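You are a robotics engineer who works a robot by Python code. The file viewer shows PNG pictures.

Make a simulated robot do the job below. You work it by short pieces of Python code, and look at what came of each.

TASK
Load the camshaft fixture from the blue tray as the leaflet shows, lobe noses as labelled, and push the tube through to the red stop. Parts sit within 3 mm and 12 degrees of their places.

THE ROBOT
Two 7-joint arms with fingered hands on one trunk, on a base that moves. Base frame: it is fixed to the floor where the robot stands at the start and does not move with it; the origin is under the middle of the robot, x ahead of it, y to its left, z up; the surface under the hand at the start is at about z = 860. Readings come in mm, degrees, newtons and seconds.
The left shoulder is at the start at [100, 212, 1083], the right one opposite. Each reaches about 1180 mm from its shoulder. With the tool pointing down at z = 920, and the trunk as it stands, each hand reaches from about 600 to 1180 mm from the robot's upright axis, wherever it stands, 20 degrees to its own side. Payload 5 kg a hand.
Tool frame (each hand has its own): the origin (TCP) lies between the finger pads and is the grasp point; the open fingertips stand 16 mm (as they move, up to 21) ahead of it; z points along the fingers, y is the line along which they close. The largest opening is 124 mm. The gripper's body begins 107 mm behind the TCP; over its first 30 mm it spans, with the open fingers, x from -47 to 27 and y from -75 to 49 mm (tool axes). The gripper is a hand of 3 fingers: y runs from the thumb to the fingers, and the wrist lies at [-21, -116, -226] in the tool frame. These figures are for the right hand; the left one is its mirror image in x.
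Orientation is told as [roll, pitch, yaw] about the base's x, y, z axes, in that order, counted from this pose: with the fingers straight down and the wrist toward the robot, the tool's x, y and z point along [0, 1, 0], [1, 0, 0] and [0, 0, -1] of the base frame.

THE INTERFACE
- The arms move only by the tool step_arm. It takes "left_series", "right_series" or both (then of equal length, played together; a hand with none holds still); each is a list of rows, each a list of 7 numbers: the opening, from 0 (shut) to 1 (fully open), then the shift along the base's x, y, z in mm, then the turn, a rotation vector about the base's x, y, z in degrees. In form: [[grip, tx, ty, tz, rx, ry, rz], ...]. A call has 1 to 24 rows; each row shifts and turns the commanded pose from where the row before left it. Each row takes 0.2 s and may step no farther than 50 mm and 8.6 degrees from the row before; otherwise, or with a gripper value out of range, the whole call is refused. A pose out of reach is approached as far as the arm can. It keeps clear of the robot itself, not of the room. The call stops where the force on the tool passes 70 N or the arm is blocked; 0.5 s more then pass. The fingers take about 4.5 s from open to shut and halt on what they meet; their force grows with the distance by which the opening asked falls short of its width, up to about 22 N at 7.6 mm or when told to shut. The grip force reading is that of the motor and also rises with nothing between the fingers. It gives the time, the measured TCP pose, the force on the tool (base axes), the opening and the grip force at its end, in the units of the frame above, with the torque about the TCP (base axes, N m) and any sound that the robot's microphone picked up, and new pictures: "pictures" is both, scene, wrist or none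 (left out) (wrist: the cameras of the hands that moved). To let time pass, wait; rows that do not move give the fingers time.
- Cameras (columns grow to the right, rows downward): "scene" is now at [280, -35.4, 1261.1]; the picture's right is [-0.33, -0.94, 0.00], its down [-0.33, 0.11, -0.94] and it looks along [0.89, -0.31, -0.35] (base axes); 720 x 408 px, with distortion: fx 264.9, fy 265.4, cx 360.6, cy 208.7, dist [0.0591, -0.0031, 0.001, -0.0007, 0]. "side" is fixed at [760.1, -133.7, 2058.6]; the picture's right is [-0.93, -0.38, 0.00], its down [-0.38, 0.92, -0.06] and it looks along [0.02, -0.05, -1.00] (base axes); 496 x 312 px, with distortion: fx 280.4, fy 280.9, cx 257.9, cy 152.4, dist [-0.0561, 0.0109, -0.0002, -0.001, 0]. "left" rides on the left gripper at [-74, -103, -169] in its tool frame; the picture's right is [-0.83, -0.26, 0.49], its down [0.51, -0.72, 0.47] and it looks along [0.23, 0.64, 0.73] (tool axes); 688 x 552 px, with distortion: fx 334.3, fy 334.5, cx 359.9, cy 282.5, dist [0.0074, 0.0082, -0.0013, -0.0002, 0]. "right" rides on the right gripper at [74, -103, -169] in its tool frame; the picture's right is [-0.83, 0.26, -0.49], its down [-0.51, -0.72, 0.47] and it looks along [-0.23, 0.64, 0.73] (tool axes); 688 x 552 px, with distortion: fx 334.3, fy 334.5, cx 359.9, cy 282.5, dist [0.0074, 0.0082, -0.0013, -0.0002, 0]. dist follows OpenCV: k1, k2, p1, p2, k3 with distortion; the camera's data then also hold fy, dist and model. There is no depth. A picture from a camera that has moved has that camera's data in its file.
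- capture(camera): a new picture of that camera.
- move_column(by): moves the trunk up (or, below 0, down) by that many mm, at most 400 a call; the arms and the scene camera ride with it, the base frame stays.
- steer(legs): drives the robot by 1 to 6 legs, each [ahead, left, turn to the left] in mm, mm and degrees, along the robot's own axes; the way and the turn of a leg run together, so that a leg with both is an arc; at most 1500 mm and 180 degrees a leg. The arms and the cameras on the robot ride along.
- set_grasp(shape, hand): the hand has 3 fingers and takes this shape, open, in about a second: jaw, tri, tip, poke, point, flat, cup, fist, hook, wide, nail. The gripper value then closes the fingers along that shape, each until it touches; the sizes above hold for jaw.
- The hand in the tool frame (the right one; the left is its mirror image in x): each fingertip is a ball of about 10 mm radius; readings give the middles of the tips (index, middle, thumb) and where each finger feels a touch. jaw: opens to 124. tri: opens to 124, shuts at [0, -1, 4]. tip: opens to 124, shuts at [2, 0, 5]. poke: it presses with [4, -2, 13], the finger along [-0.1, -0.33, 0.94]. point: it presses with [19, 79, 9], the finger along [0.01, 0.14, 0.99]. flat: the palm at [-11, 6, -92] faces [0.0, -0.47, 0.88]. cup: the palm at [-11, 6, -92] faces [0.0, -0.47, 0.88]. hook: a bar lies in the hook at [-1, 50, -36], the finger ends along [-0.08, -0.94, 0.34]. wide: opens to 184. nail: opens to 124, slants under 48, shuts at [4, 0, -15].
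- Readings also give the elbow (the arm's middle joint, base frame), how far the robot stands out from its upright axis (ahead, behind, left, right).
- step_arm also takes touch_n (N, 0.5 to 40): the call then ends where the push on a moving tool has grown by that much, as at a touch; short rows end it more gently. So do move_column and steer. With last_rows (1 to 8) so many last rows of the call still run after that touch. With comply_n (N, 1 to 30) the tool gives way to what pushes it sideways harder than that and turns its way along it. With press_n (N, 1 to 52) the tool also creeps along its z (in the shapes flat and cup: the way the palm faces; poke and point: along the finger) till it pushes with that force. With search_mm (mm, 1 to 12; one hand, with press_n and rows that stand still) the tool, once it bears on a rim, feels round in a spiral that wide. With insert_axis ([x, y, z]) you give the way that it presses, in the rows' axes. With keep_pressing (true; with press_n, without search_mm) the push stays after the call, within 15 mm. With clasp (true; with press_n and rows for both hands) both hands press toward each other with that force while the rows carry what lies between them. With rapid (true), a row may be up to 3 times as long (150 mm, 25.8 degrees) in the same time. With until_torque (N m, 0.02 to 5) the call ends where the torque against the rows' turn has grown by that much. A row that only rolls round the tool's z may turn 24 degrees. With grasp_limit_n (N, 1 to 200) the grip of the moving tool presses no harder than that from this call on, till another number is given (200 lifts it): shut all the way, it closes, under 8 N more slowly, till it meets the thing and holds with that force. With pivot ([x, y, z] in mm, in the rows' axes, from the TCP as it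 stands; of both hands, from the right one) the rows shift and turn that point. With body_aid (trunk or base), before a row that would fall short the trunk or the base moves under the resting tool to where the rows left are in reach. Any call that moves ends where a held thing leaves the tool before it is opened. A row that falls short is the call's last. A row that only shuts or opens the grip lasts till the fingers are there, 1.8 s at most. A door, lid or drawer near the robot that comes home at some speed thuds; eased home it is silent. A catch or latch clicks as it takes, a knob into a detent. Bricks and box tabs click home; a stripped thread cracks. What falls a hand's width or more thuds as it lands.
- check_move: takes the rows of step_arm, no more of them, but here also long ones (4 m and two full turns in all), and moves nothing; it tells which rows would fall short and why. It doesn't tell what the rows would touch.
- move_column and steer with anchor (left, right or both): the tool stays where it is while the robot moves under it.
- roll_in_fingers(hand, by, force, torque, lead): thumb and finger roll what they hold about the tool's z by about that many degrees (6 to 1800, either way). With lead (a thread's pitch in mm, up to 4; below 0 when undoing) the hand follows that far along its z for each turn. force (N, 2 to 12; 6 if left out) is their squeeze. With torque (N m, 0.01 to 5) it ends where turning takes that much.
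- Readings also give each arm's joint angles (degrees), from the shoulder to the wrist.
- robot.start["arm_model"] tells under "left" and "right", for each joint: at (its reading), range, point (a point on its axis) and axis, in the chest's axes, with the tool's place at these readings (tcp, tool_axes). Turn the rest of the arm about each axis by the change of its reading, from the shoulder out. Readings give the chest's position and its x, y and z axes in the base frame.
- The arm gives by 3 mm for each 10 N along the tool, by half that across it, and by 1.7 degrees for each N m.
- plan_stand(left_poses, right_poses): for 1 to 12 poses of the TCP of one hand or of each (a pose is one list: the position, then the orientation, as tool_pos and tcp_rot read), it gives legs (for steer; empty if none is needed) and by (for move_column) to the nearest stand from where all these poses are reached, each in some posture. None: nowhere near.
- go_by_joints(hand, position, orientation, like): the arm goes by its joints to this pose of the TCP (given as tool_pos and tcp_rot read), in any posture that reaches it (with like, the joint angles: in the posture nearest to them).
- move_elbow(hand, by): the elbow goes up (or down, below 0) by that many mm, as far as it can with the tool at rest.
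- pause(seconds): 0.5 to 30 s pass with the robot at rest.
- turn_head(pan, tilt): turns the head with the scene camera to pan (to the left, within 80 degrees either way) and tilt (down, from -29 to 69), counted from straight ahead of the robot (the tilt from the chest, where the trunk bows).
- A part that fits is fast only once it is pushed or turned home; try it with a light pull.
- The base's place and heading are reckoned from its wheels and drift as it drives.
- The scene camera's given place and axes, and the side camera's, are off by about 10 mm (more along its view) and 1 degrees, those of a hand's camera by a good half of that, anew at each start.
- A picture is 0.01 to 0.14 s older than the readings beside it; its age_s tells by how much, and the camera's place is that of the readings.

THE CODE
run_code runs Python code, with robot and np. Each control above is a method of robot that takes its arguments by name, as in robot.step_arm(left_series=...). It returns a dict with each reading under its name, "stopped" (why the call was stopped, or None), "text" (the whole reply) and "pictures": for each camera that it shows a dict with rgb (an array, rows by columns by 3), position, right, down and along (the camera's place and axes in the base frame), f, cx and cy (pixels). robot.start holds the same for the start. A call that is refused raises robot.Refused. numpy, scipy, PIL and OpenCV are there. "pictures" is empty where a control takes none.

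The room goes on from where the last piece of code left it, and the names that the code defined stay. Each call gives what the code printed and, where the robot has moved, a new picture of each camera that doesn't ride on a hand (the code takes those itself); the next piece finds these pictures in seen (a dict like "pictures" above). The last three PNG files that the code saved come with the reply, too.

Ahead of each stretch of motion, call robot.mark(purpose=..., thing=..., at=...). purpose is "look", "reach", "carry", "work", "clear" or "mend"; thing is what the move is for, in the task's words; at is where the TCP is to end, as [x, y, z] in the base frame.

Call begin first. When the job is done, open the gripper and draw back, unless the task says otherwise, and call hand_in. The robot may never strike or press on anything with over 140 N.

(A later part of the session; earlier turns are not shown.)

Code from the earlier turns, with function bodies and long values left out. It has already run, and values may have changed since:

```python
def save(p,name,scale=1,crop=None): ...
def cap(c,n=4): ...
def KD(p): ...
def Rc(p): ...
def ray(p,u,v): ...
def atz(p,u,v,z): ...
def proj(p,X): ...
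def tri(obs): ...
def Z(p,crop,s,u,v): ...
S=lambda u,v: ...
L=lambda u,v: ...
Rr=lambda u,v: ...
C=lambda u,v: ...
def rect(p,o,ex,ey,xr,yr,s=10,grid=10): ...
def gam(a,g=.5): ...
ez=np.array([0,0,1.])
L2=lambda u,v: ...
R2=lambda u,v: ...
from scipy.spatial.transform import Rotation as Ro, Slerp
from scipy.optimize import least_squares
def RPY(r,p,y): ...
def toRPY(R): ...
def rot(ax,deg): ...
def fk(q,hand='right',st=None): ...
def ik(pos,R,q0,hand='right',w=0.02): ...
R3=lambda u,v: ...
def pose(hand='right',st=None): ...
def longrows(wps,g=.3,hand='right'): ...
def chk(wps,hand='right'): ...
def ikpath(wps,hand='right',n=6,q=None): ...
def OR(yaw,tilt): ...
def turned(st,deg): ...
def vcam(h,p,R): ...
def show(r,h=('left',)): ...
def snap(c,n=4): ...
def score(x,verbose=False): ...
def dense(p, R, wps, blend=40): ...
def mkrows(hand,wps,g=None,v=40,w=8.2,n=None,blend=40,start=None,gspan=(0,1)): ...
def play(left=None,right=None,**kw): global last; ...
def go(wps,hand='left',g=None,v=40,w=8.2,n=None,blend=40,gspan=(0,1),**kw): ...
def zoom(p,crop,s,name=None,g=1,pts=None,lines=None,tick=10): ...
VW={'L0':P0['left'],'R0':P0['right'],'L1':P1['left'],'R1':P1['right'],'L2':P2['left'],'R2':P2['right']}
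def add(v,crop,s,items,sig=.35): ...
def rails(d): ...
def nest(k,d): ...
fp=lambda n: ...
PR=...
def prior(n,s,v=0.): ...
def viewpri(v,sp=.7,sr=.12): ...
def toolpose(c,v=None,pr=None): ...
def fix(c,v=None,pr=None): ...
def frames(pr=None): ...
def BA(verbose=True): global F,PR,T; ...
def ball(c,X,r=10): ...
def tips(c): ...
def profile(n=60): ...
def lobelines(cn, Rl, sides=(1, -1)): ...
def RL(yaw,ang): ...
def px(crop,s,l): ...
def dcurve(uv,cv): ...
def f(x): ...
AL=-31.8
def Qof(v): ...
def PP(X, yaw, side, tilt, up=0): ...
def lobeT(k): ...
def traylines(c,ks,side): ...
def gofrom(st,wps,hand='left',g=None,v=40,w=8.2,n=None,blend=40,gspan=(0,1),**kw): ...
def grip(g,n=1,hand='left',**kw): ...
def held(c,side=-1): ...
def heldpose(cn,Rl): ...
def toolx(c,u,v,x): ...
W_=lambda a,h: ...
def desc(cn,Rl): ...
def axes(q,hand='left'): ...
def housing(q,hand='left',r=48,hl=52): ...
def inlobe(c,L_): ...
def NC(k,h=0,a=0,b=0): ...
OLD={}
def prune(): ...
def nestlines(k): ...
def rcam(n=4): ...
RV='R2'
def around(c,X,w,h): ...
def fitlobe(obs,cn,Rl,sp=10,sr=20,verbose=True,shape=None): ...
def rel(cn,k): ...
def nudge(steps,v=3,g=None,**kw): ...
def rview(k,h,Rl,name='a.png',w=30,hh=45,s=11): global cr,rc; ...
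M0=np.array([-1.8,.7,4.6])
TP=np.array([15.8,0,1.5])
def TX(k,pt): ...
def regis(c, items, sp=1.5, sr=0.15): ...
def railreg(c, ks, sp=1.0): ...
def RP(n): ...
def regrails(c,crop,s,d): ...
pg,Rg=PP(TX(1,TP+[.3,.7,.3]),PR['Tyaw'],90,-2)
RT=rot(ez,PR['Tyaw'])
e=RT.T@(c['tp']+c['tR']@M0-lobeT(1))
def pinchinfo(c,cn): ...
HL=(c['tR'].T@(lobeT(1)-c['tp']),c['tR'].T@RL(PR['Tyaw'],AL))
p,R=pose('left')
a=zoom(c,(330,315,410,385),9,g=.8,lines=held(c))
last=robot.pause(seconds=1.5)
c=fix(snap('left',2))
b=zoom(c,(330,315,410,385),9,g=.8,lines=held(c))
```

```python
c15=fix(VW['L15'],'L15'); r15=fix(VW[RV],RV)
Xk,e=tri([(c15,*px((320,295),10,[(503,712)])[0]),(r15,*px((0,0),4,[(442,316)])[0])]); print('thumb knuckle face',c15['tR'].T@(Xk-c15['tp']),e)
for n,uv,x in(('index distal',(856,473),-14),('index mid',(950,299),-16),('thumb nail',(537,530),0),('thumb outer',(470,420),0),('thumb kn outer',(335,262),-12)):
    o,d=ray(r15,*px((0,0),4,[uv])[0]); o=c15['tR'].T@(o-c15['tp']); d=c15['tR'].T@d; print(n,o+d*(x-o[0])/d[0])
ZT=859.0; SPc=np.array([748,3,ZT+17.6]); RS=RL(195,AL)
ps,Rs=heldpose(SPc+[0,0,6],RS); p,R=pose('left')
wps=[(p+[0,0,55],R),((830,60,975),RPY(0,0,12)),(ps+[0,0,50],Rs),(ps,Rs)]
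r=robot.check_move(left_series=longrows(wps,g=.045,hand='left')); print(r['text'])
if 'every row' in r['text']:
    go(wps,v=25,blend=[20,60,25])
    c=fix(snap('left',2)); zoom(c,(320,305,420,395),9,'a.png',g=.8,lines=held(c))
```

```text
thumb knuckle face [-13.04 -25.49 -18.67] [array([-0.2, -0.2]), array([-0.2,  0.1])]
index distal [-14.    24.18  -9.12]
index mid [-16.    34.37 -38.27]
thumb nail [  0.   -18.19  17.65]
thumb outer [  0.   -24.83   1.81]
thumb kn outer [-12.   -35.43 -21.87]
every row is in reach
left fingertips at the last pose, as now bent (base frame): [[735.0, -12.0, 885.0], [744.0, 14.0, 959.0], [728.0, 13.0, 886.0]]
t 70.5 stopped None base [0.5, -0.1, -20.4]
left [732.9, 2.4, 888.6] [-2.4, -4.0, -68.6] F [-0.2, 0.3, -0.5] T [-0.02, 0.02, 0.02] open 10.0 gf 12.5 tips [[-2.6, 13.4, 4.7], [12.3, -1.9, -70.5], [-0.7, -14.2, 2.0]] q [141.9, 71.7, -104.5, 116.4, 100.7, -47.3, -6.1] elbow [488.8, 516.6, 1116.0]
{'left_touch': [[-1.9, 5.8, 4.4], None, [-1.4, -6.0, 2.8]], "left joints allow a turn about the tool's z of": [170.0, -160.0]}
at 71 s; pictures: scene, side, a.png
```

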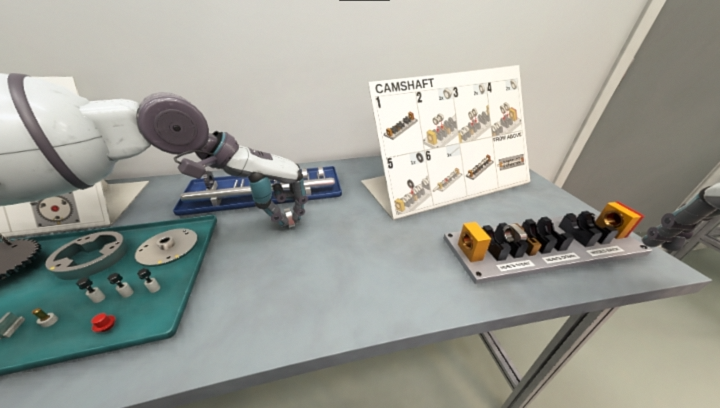

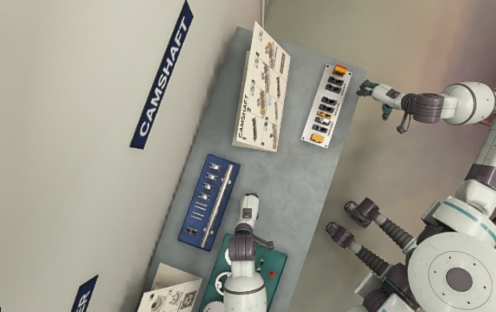

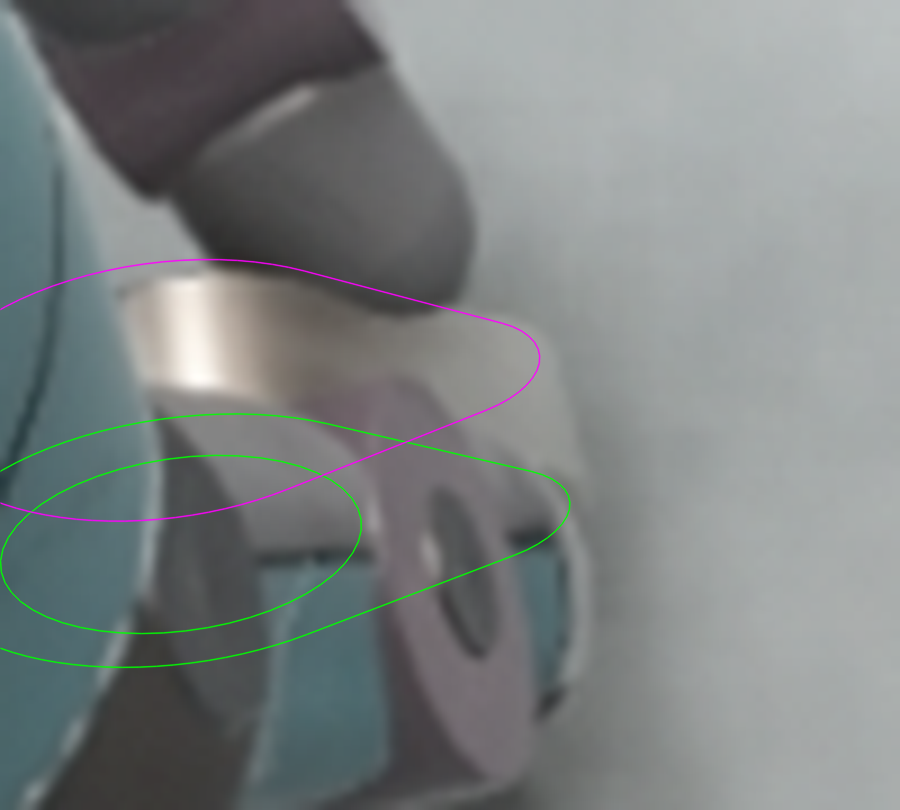

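```python
p,R=pose('left'); go([(p+[0,0,-9],R)],v=2,touch_n=2.5)
p,R=pose('left'); cn=p+R@HL[0]; print(cn)
if last['stopped']:
    grip(.17,1)
    LS=(np.array([cn[0],cn[1],ZT+17.6]),RS); NP=np.array([15.4,0,6.8])
    pg,Rg=PP(LS[0]+LS[1]@NP,15,-90,-52)
    robot.mark(purpose='reach',thing='second lobe, by its nose',at=list(pg))
    go([(pg+[0,0,1],Rg)],v=5,w=7)
    c=fix(snap('left')); cr=(320,305,420,395)
    save(np.hstack([zoom(c,cr,7,g=.8),zoom(c,cr,7,g=.8,lines=lobelines(*LS,(-1,1)))]),'a.png')
```

```text
t 72.5 stopped stopped in row 7 (left hand): the force on the tool changed by as much as was asked; the commanded pose now lies on the row's line, as far along as the tool got base [0.6, -0.1, -20.4]
left [731.6, 1.2, 883.6] [-2.2, -4.0, -68.6] F [0.5, -0.8, 0.3] T [-0.01, 0.02, 0.03] open 10.0 gf 12.1 tips [[-2.6, 13.4, 4.7], [12.3, -1.9, -70.5], [-0.7, -14.2, 2.0]] q [141.2, 71.8, -104.4, 116.5, 100.2, -46.8, -6.2] elbow [489.4, 517.8, 1117.1]
{'left_touch': [[-1.9, 5.8, 4.2], None, [-0.6, -5.7, 3.3]], "left joints allow a turn about the tool's z of": [170.0, -160.0], 'stopped in row 7 (left hand)': "the force on the tool changed by as much as was asked; the commanded pose now lies on the row's line, as far along as the tool got"}
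[746.32   3.51 876.84]
t 74.0 stopped None base [0.5, -0.1, -20.4]
left [731.6, 1.2, 883.3] [-2.5, -4.0, -68.6] F [-0.2, 1.0, 0.2] T [0.01, 0.02, -0.05] open 22.2 gf 0.0 tips [[-2.2, 20.4, 5.0], [13.0, -5.2, -61.4], [-0.1, -20.7, 2.8]] q [141.2, 71.8, -104.4, 116.5, 100.2, -46.8, -6.2] elbow [489.4, 517.8, 1117.1]
{'left_mean force': [0.06, -0.01, 0.3], 'right_mean force': [-0.03, 0.0, 0.05], "left joints allow a turn about the tool's z of": [170.0, -160.0]}
t 76.5 stopped None base [0.6, -0.2, -20.4]
left [729.8, -1.0, 880.3] [52.0, -6.9, -74.3] F [0.3, -0.3, 0.7] T [-0.01, 0.03, 0.03] open 22.7 gf 0.0 tips [[-2.2, 20.4, 5.0], [12.5, -3.9, -56.9], [-0.1, -20.7, 2.8]] q [132.8, 72.4, -106.7, 140.5, 16.8, -57.8, 24.9] elbow [489.1, 520.1, 1088.8]
{"left joints allow a turn about the tool's z of": [230.0, -80.0]}
at 77 s; pictures: scene, side, a.png
```

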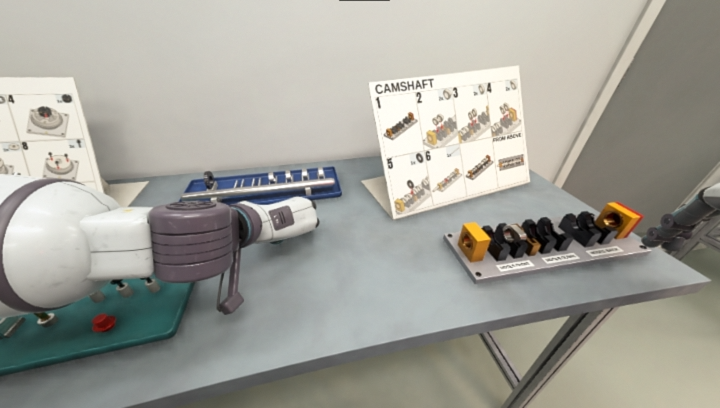

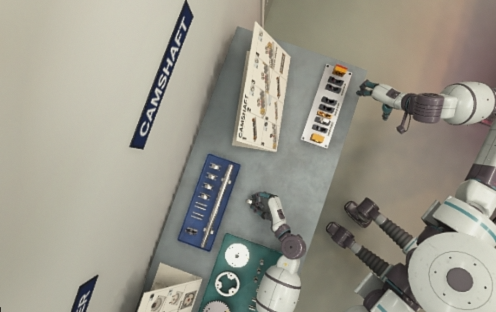

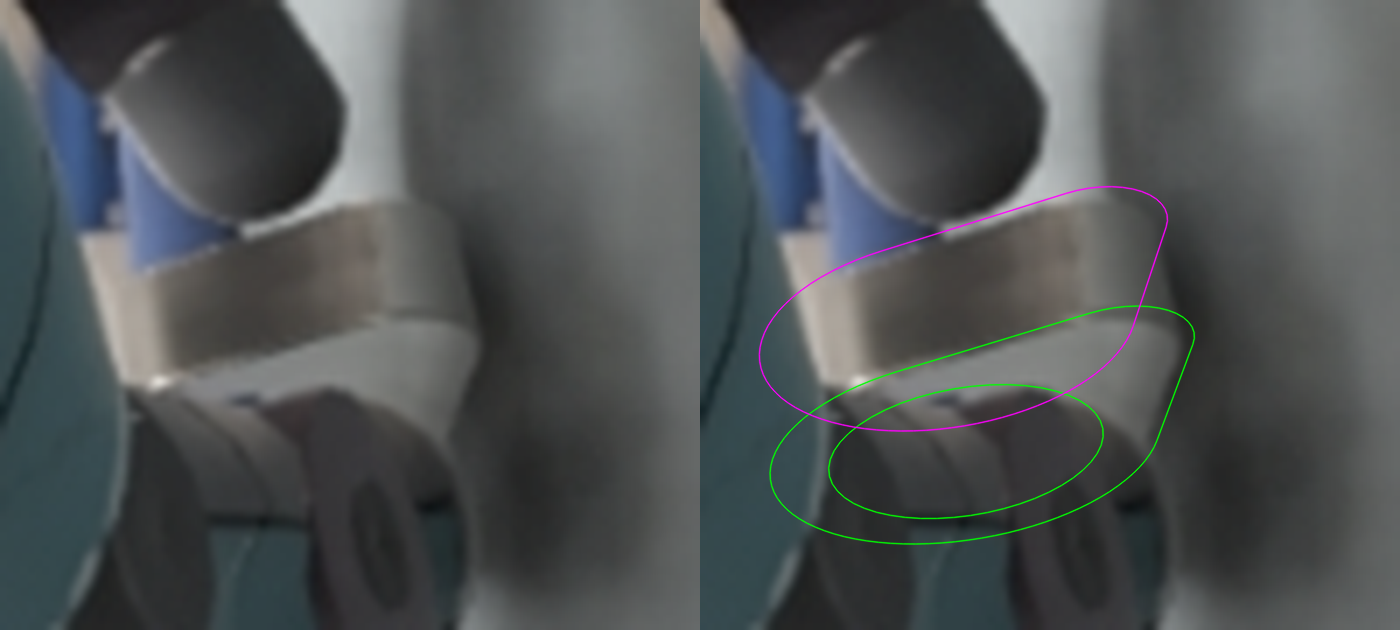

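```python
p,R=pose('left'); go([(p+[0,0,-1.3],R)],g=.09,n=3)
grip(.04,2)
c=fix(snap('left')); cr=(320,305,420,395)
HL=(np.array([9.2,.9,17.2]),c['tR'].T@LS[1])
save(np.hstack([zoom(c,cr,7,g=.8),zoom(c,cr,7,g=.8,lines=held(c))]),'a.png')
for i in(0,2): print(np.array(last['left_touch'][i])-last['left_fingertips'][i],HL[1].T@(np.array(last['left_touch'][i])-HL[0]))
```

```text
t 78.7 stopped None base [0.5, -0.1, -20.4]
left [728.2, -0.4, 877.7] [52.0, -7.0, -74.3] F [0.2, 0.8, -0.4] T [0.03, -0.02, 0.02] open 11.8 gf 5.8 tips [[-2.8, 13.3, 4.6], [12.7, -3.9, -65.3], [-0.2, -14.7, 2.2]] q [132.5, 72.4, -106.7, 140.6, 16.3, -57.8, 25.1] elbow [488.8, 519.2, 1089.0]
{'left_touch': [[-2.2, 5.8, 4.0], None, [-1.0, -5.6, 3.2]], "left joints allow a turn about the tool's z of": [230.0, -80.0]}
t 79.7 stopped None base [0.5, -0.2, -20.4]
left [728.2, -0.4, 877.6] [52.0, -7.0, -74.3] F [-0.5, 0.2, 0.5] T [-0.04, -0.03, 0.01] open 9.7 gf 14.9 tips [[-2.8, 13.3, 4.6], [13.3, -2.7, -71.0], [-0.5, -12.9, 2.8]] q [132.5, 72.4, -106.7, 140.6, 16.3, -57.8, 25.1] elbow [488.8, 519.2, 1089.0]
{'left_mean force': [0.09, -0.21, 0.49], 'left_touch': [[-1.6, 6.3, 4.0], None, [-1.3, -5.8, 2.3]], 'right_mean force': [-0.1, -0.15, -0.06], "left joints allow a turn about the tool's z of": [230.0, -80.0]}
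[ 1.2 -7.  -0.6] [14.28  5.62  9.19]
[-0.8  7.1 -0.5] [15.5  -6.53  9.7 ]
at 80 s; pictures: scene, side, a.png
```

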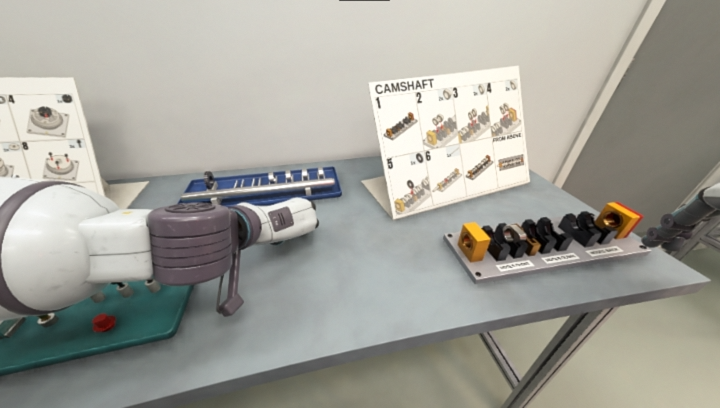

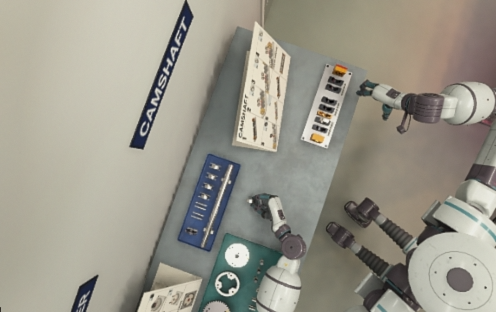

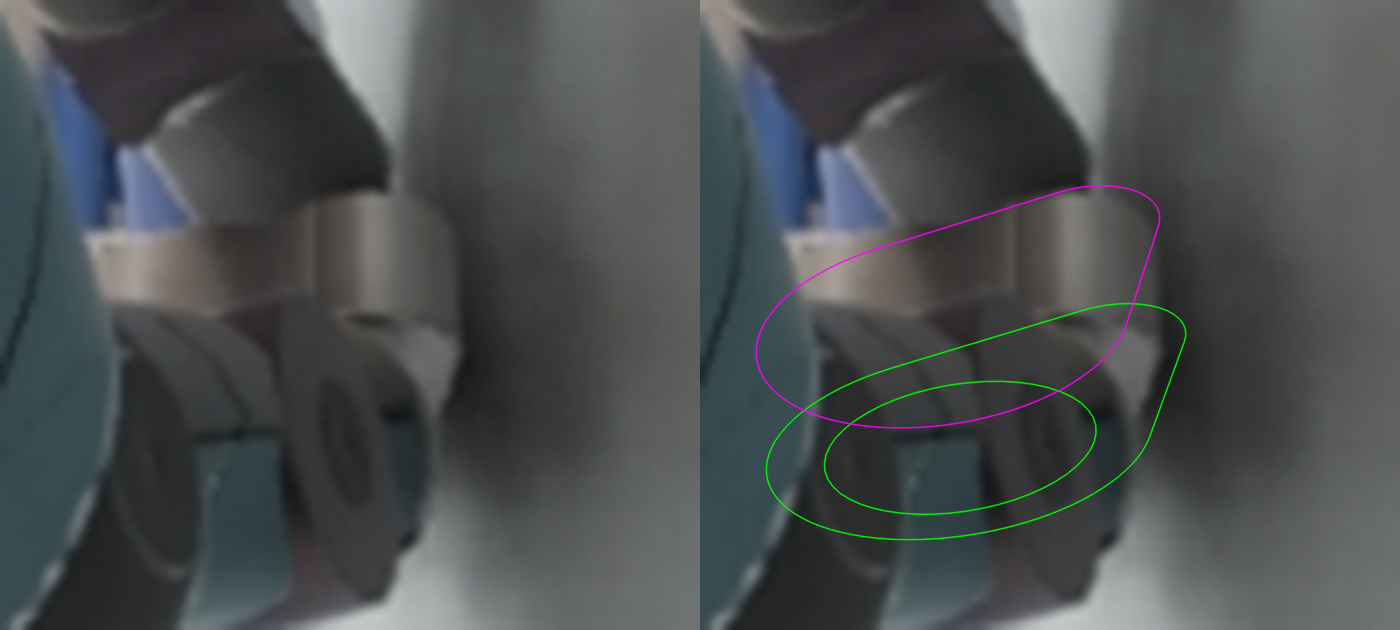

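```python
ob=[(c,'h',0,px(cr,7,[(130,231),(200,228),(280,212),(370,190),(425,200),(452,230),(458,290),(460,350),(445,405)])),(c,'o',-1,px(cr,7,[(350,315),(400,320),(445,335)]))]
cn,Rl=fitlobe(ob,c['tp']+c['tR']@HL[0],c['tR']@HL[1],sp=2,sr=np.array([10,3,10])); desc(cn,Rl)
h0=c['tR'].T@(cn-c['tp']); h1=c['tR'].T@Rl
for i in(0,2): print(h1.T@(np.array(last['left_touch'][i])-h0),h1.T@(np.array(last['left_fingertips'][i])-h0))
zoom(c,(320,305,420,395),13,'a.png',g=.6); zoom(c,(320,305,420,395),9,'b.png',g=.6,lines=lobelines(cn,Rl,(-1,1)))
```

```text
d [-0.92 -0.92  1.42 -6.91 -1.4  -6.38] sd [1.8  0.83 0.73 1.95 1.88 1.31] res px 0.3966662131631511
centre [746.37   2.73 876.  ] yaw -166.9 lean -9.2 nose -30.2 lowest 857.7
[13.67  5.6   7.69] [13.27 12.7   8.26]
[16.23 -6.31  6.7 ] [ 16.59 -13.25   4.96]
at 80 s; pictures: a.png, b.png
```

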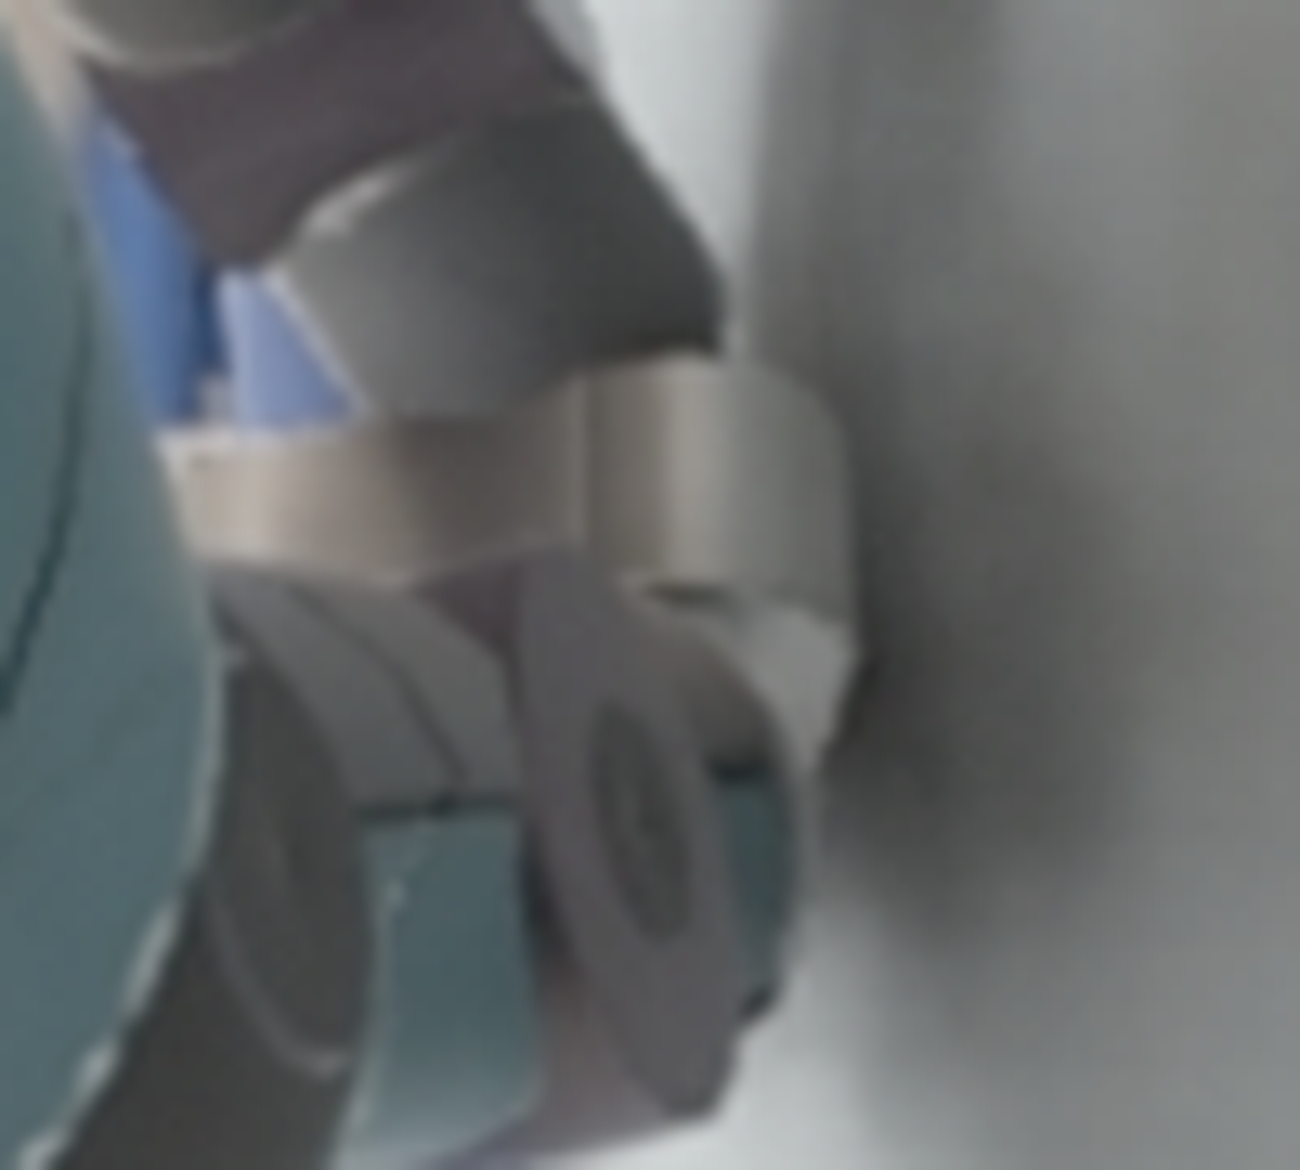

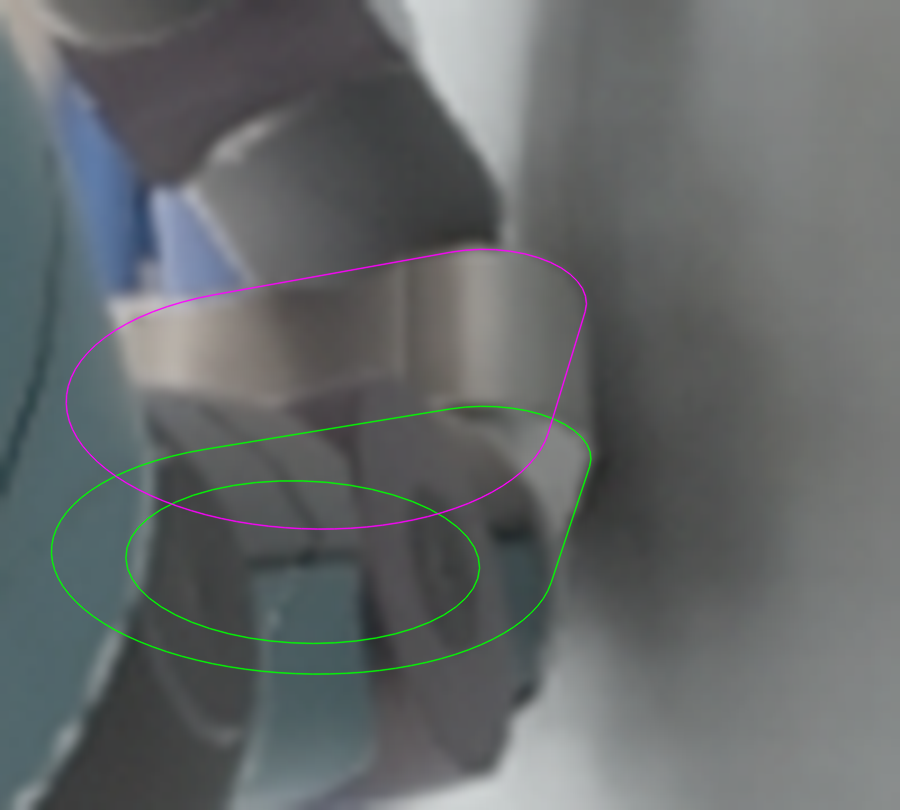

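```python
robot.mark(purpose='mend',thing='second lobe, square in the pinch',at=list(pose('left')[0]))
p,R=pose('left'); go([(p-2.3*LS[1][:,1],R)],g=.13,n=4)
c=fix(snap('left')); cr=(320,305,420,395)
HL=(np.array([10.2,.9,16.4]),c['tR'].T@LS[1])
save(np.hstack([zoom(c,cr,7,g=.8),zoom(c,cr,7,g=.8,lines=held(c))]),'a.png')
c13=fix(OLD['L14']); zoom(c13,cr,7,'b.png',g=.8,lines=held(c13))
```

```text
t 81.0 stopped None base [0.6, -0.2, -20.4]
left [727.6, 2.4, 878.3] [52.0, -7.0, -74.3] F [0.5, -0.7, 0.0] T [-0.05, -0.03, 0.02] open 18.3 gf 0.0 tips [[-4.0, 15.6, 4.5], [13.3, -2.7, -71.0], [0.2, -16.1, 1.8]] q [132.5, 72.9, -106.7, 140.8, 16.4, -57.5, 24.9] elbow [486.9, 520.8, 1086.4]
{"left joints allow a turn about the tool's z of": [230.0, -80.0]}
at 81 s; pictures: scene, side, a.png, b.png
```

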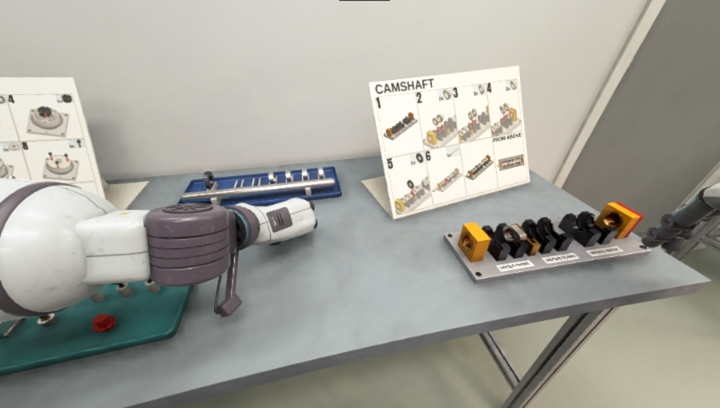

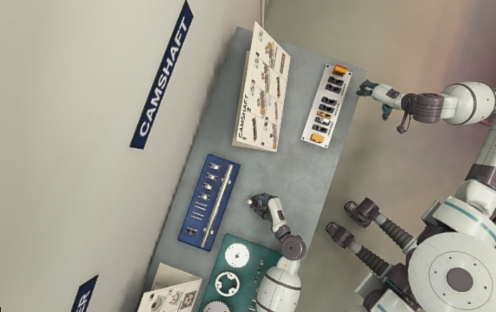

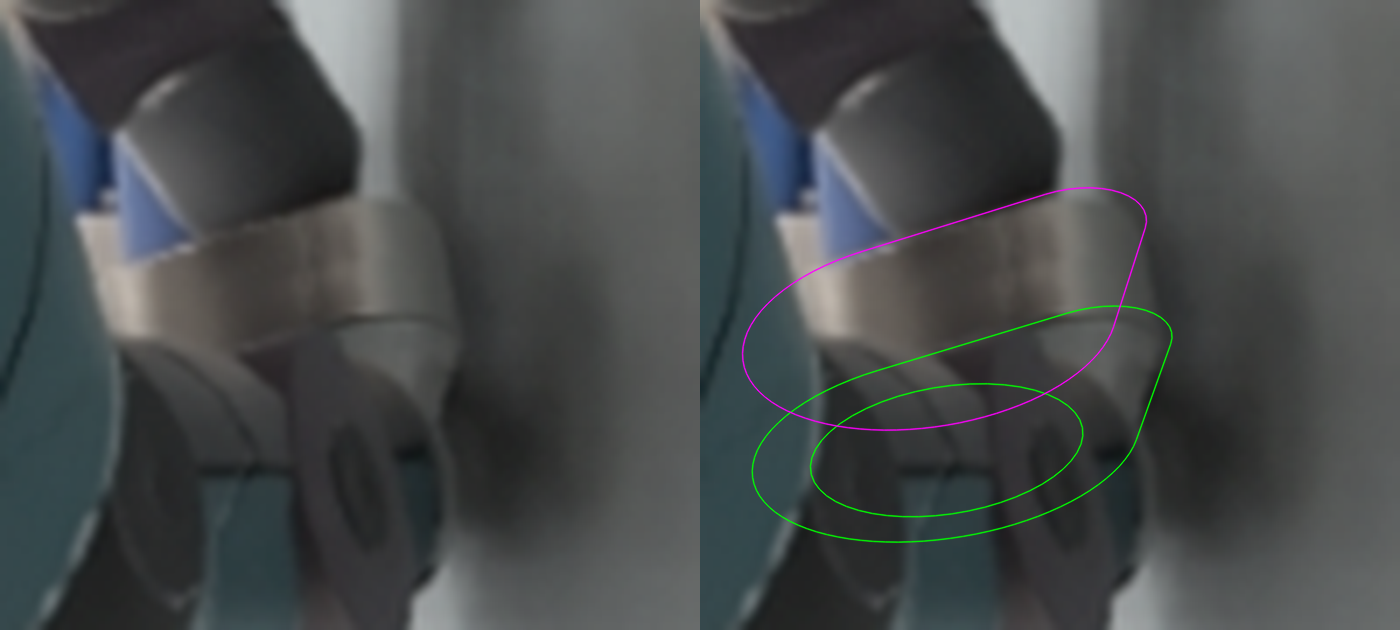

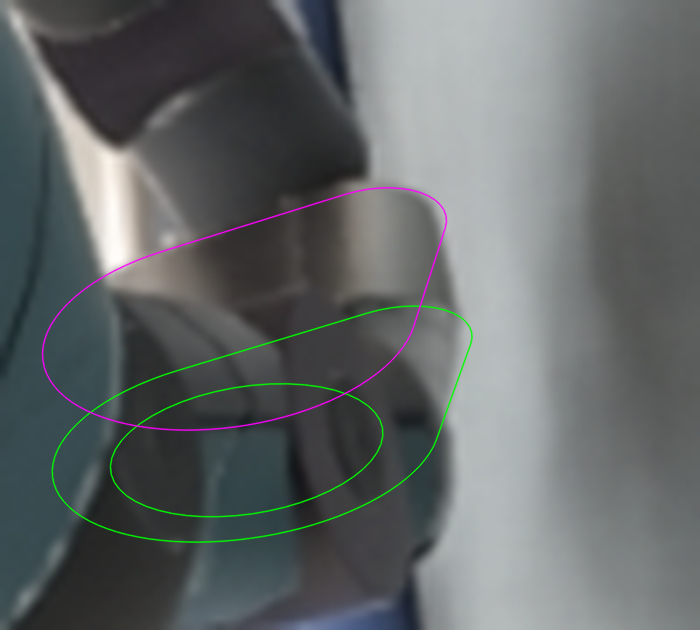

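```python
grip(.04,2)
c=fix(snap('left'))
save(np.hstack([zoom(c,cr,7,g=.8),zoom(c,cr,7,g=.8,lines=held(c))]),'a.png')
for i in(0,2): print(np.array(last['left_touch'][i])-last['left_fingertips'][i],HL[1].T@(np.array(last['left_touch'][i])-HL[0]))
```

```text
t 82.3 stopped None base [0.5, -0.2, -20.4]
left [727.6, 2.4, 878.4] [52.0, -7.0, -74.3] F [0.1, 0.3, 1.1] T [0.04, 0.02, 0.01] open 10.3 gf 16.2 tips [[-3.5, 13.5, 4.5], [12.8, -4.7, -64.8], [0.6, -14.0, 3.5]] q [132.5, 72.9, -106.7, 140.8, 16.4, -57.5, 24.9] elbow [486.9, 520.8, 1086.4]
{'left_mean force': [0.0, -0.02, 0.1], 'left_touch': [[-2.6, 5.9, 4.0], None, [-1.3, -6.1, 3.3]], 'right_mean force': [0.18, 0.02, 0.28], "left joints allow a turn about the tool's z of": [230.0, -80.0]}
[ 0.9 -7.6 -0.5] [15.9   5.48  7.73]
[-1.9  7.9 -0.2] [15.83 -6.61  7.66]
at 82 s; pictures: scene, side, a.png
```

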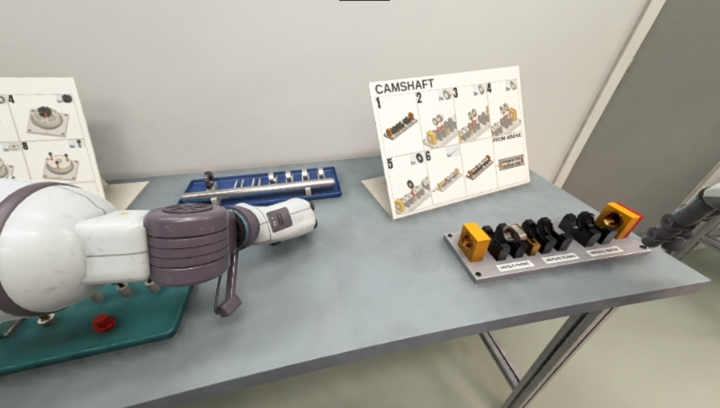

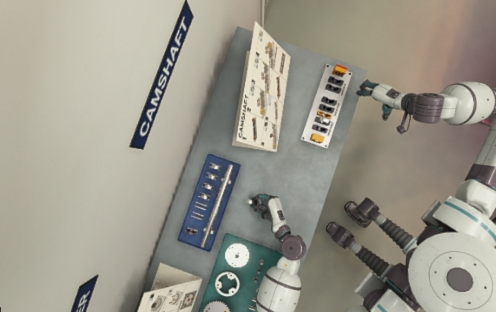

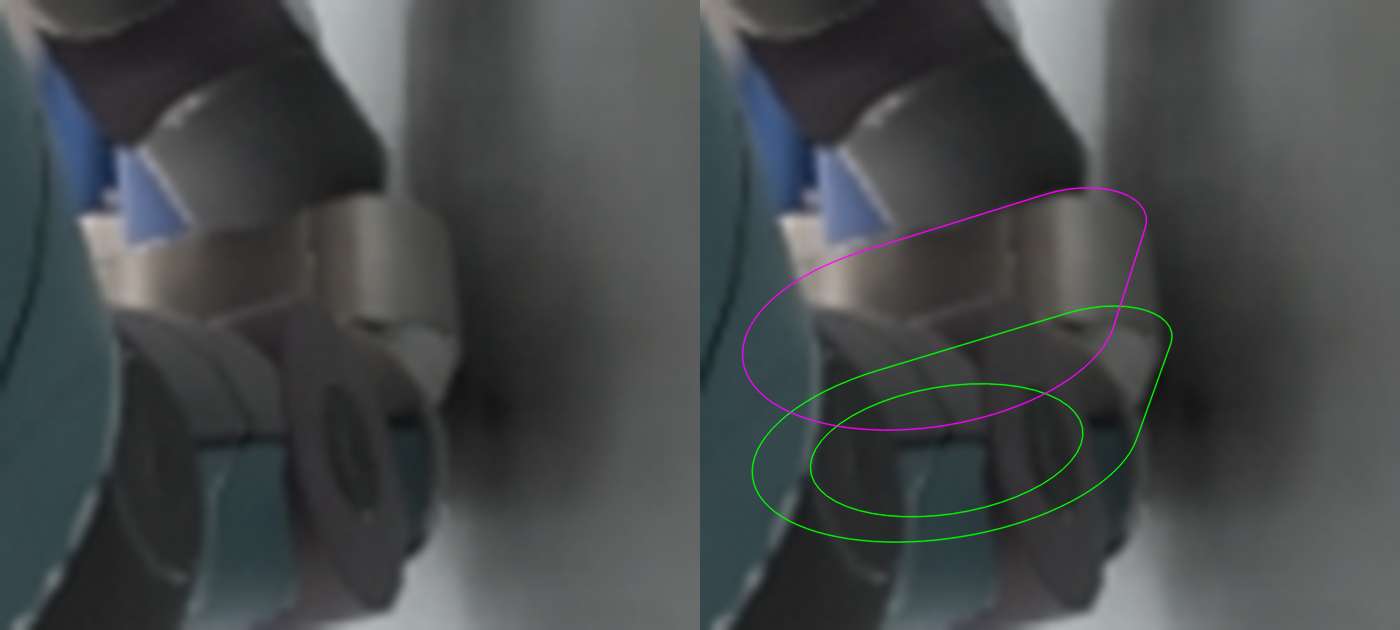

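```python
HL=(np.array([10.3,1.2,15.8]),c['tR'].T@rot(rot(ez,15)@[1,0,0],4)@LS[1]); desc(LS[0],c['tR']@HL[1])
RF_=RL(180+PR['Fyaw'],32)
ph,Rh=heldpose(NC(1,24),RF_); print(ph,toRPY(Rh))
p,R=pose('left'); Rm=Slerp([0,1],Ro.from_matrix([R,Rh]))
wps=[(p+[0,0,25],R),(p+[-25,-70,85],Rm(.3).as_matrix()),(ph+[0,0,45],Rh),(ph,Rh)]
robot.mark(purpose='carry',thing='lobe into the first NOSES FRONT nest',at=list(ph-[0,0,22]))
go(wps,v=32,blend=[12,40,25])
c=fix(snap('left')); rview(1,24,RF_,w=34,hh=50,s=10)
zoom(c,(320,285,460,425),9,'b.png',g=.7)
zoom(c,(320,285,460,425),9,'c.png',g=.7,lines=held(c)+nestlines(1)+nestlines('g')+lobelines(NC(2),RL(180+PR['Fyaw'],30),(-1,1)))
```

```text
centre [746.32   3.51 876.6 ] yaw -165.0 lean -4.0 nose -31.8 lowest 858.6
[ 578.64 -385.2   946.6 ] [-12.19  -4.2  -77.33]
t 86.4 stopped None base [0.5, -0.2, -20.4]
left [579.9, -386.4, 946.2] [-12.0, -4.1, -77.6] F [-0.2, -0.2, -0.3] T [0.0, 0.01, 0.0] open 9.1 gf 12.8 tips [[-3.6, 13.2, 5.4], [12.9, -3.3, -70.7], [0.6, -14.0, 3.5]] q [135.9, 28.7, -92.4, 106.1, 93.1, -47.4, 25.8] elbow [640.5, 197.0, 1151.0]
{'left_touch': [[-2.4, 6.6, 4.9], None, [-1.4, -6.0, 1.9]], "left joints allow a turn about the tool's z of": [180.0, -180.0]}
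(69, 77, 137, 177)
by readings [ 1.26 -1.25 23.62]
at 86 s; pictures: scene, side, a.png, b.png, c.png
```

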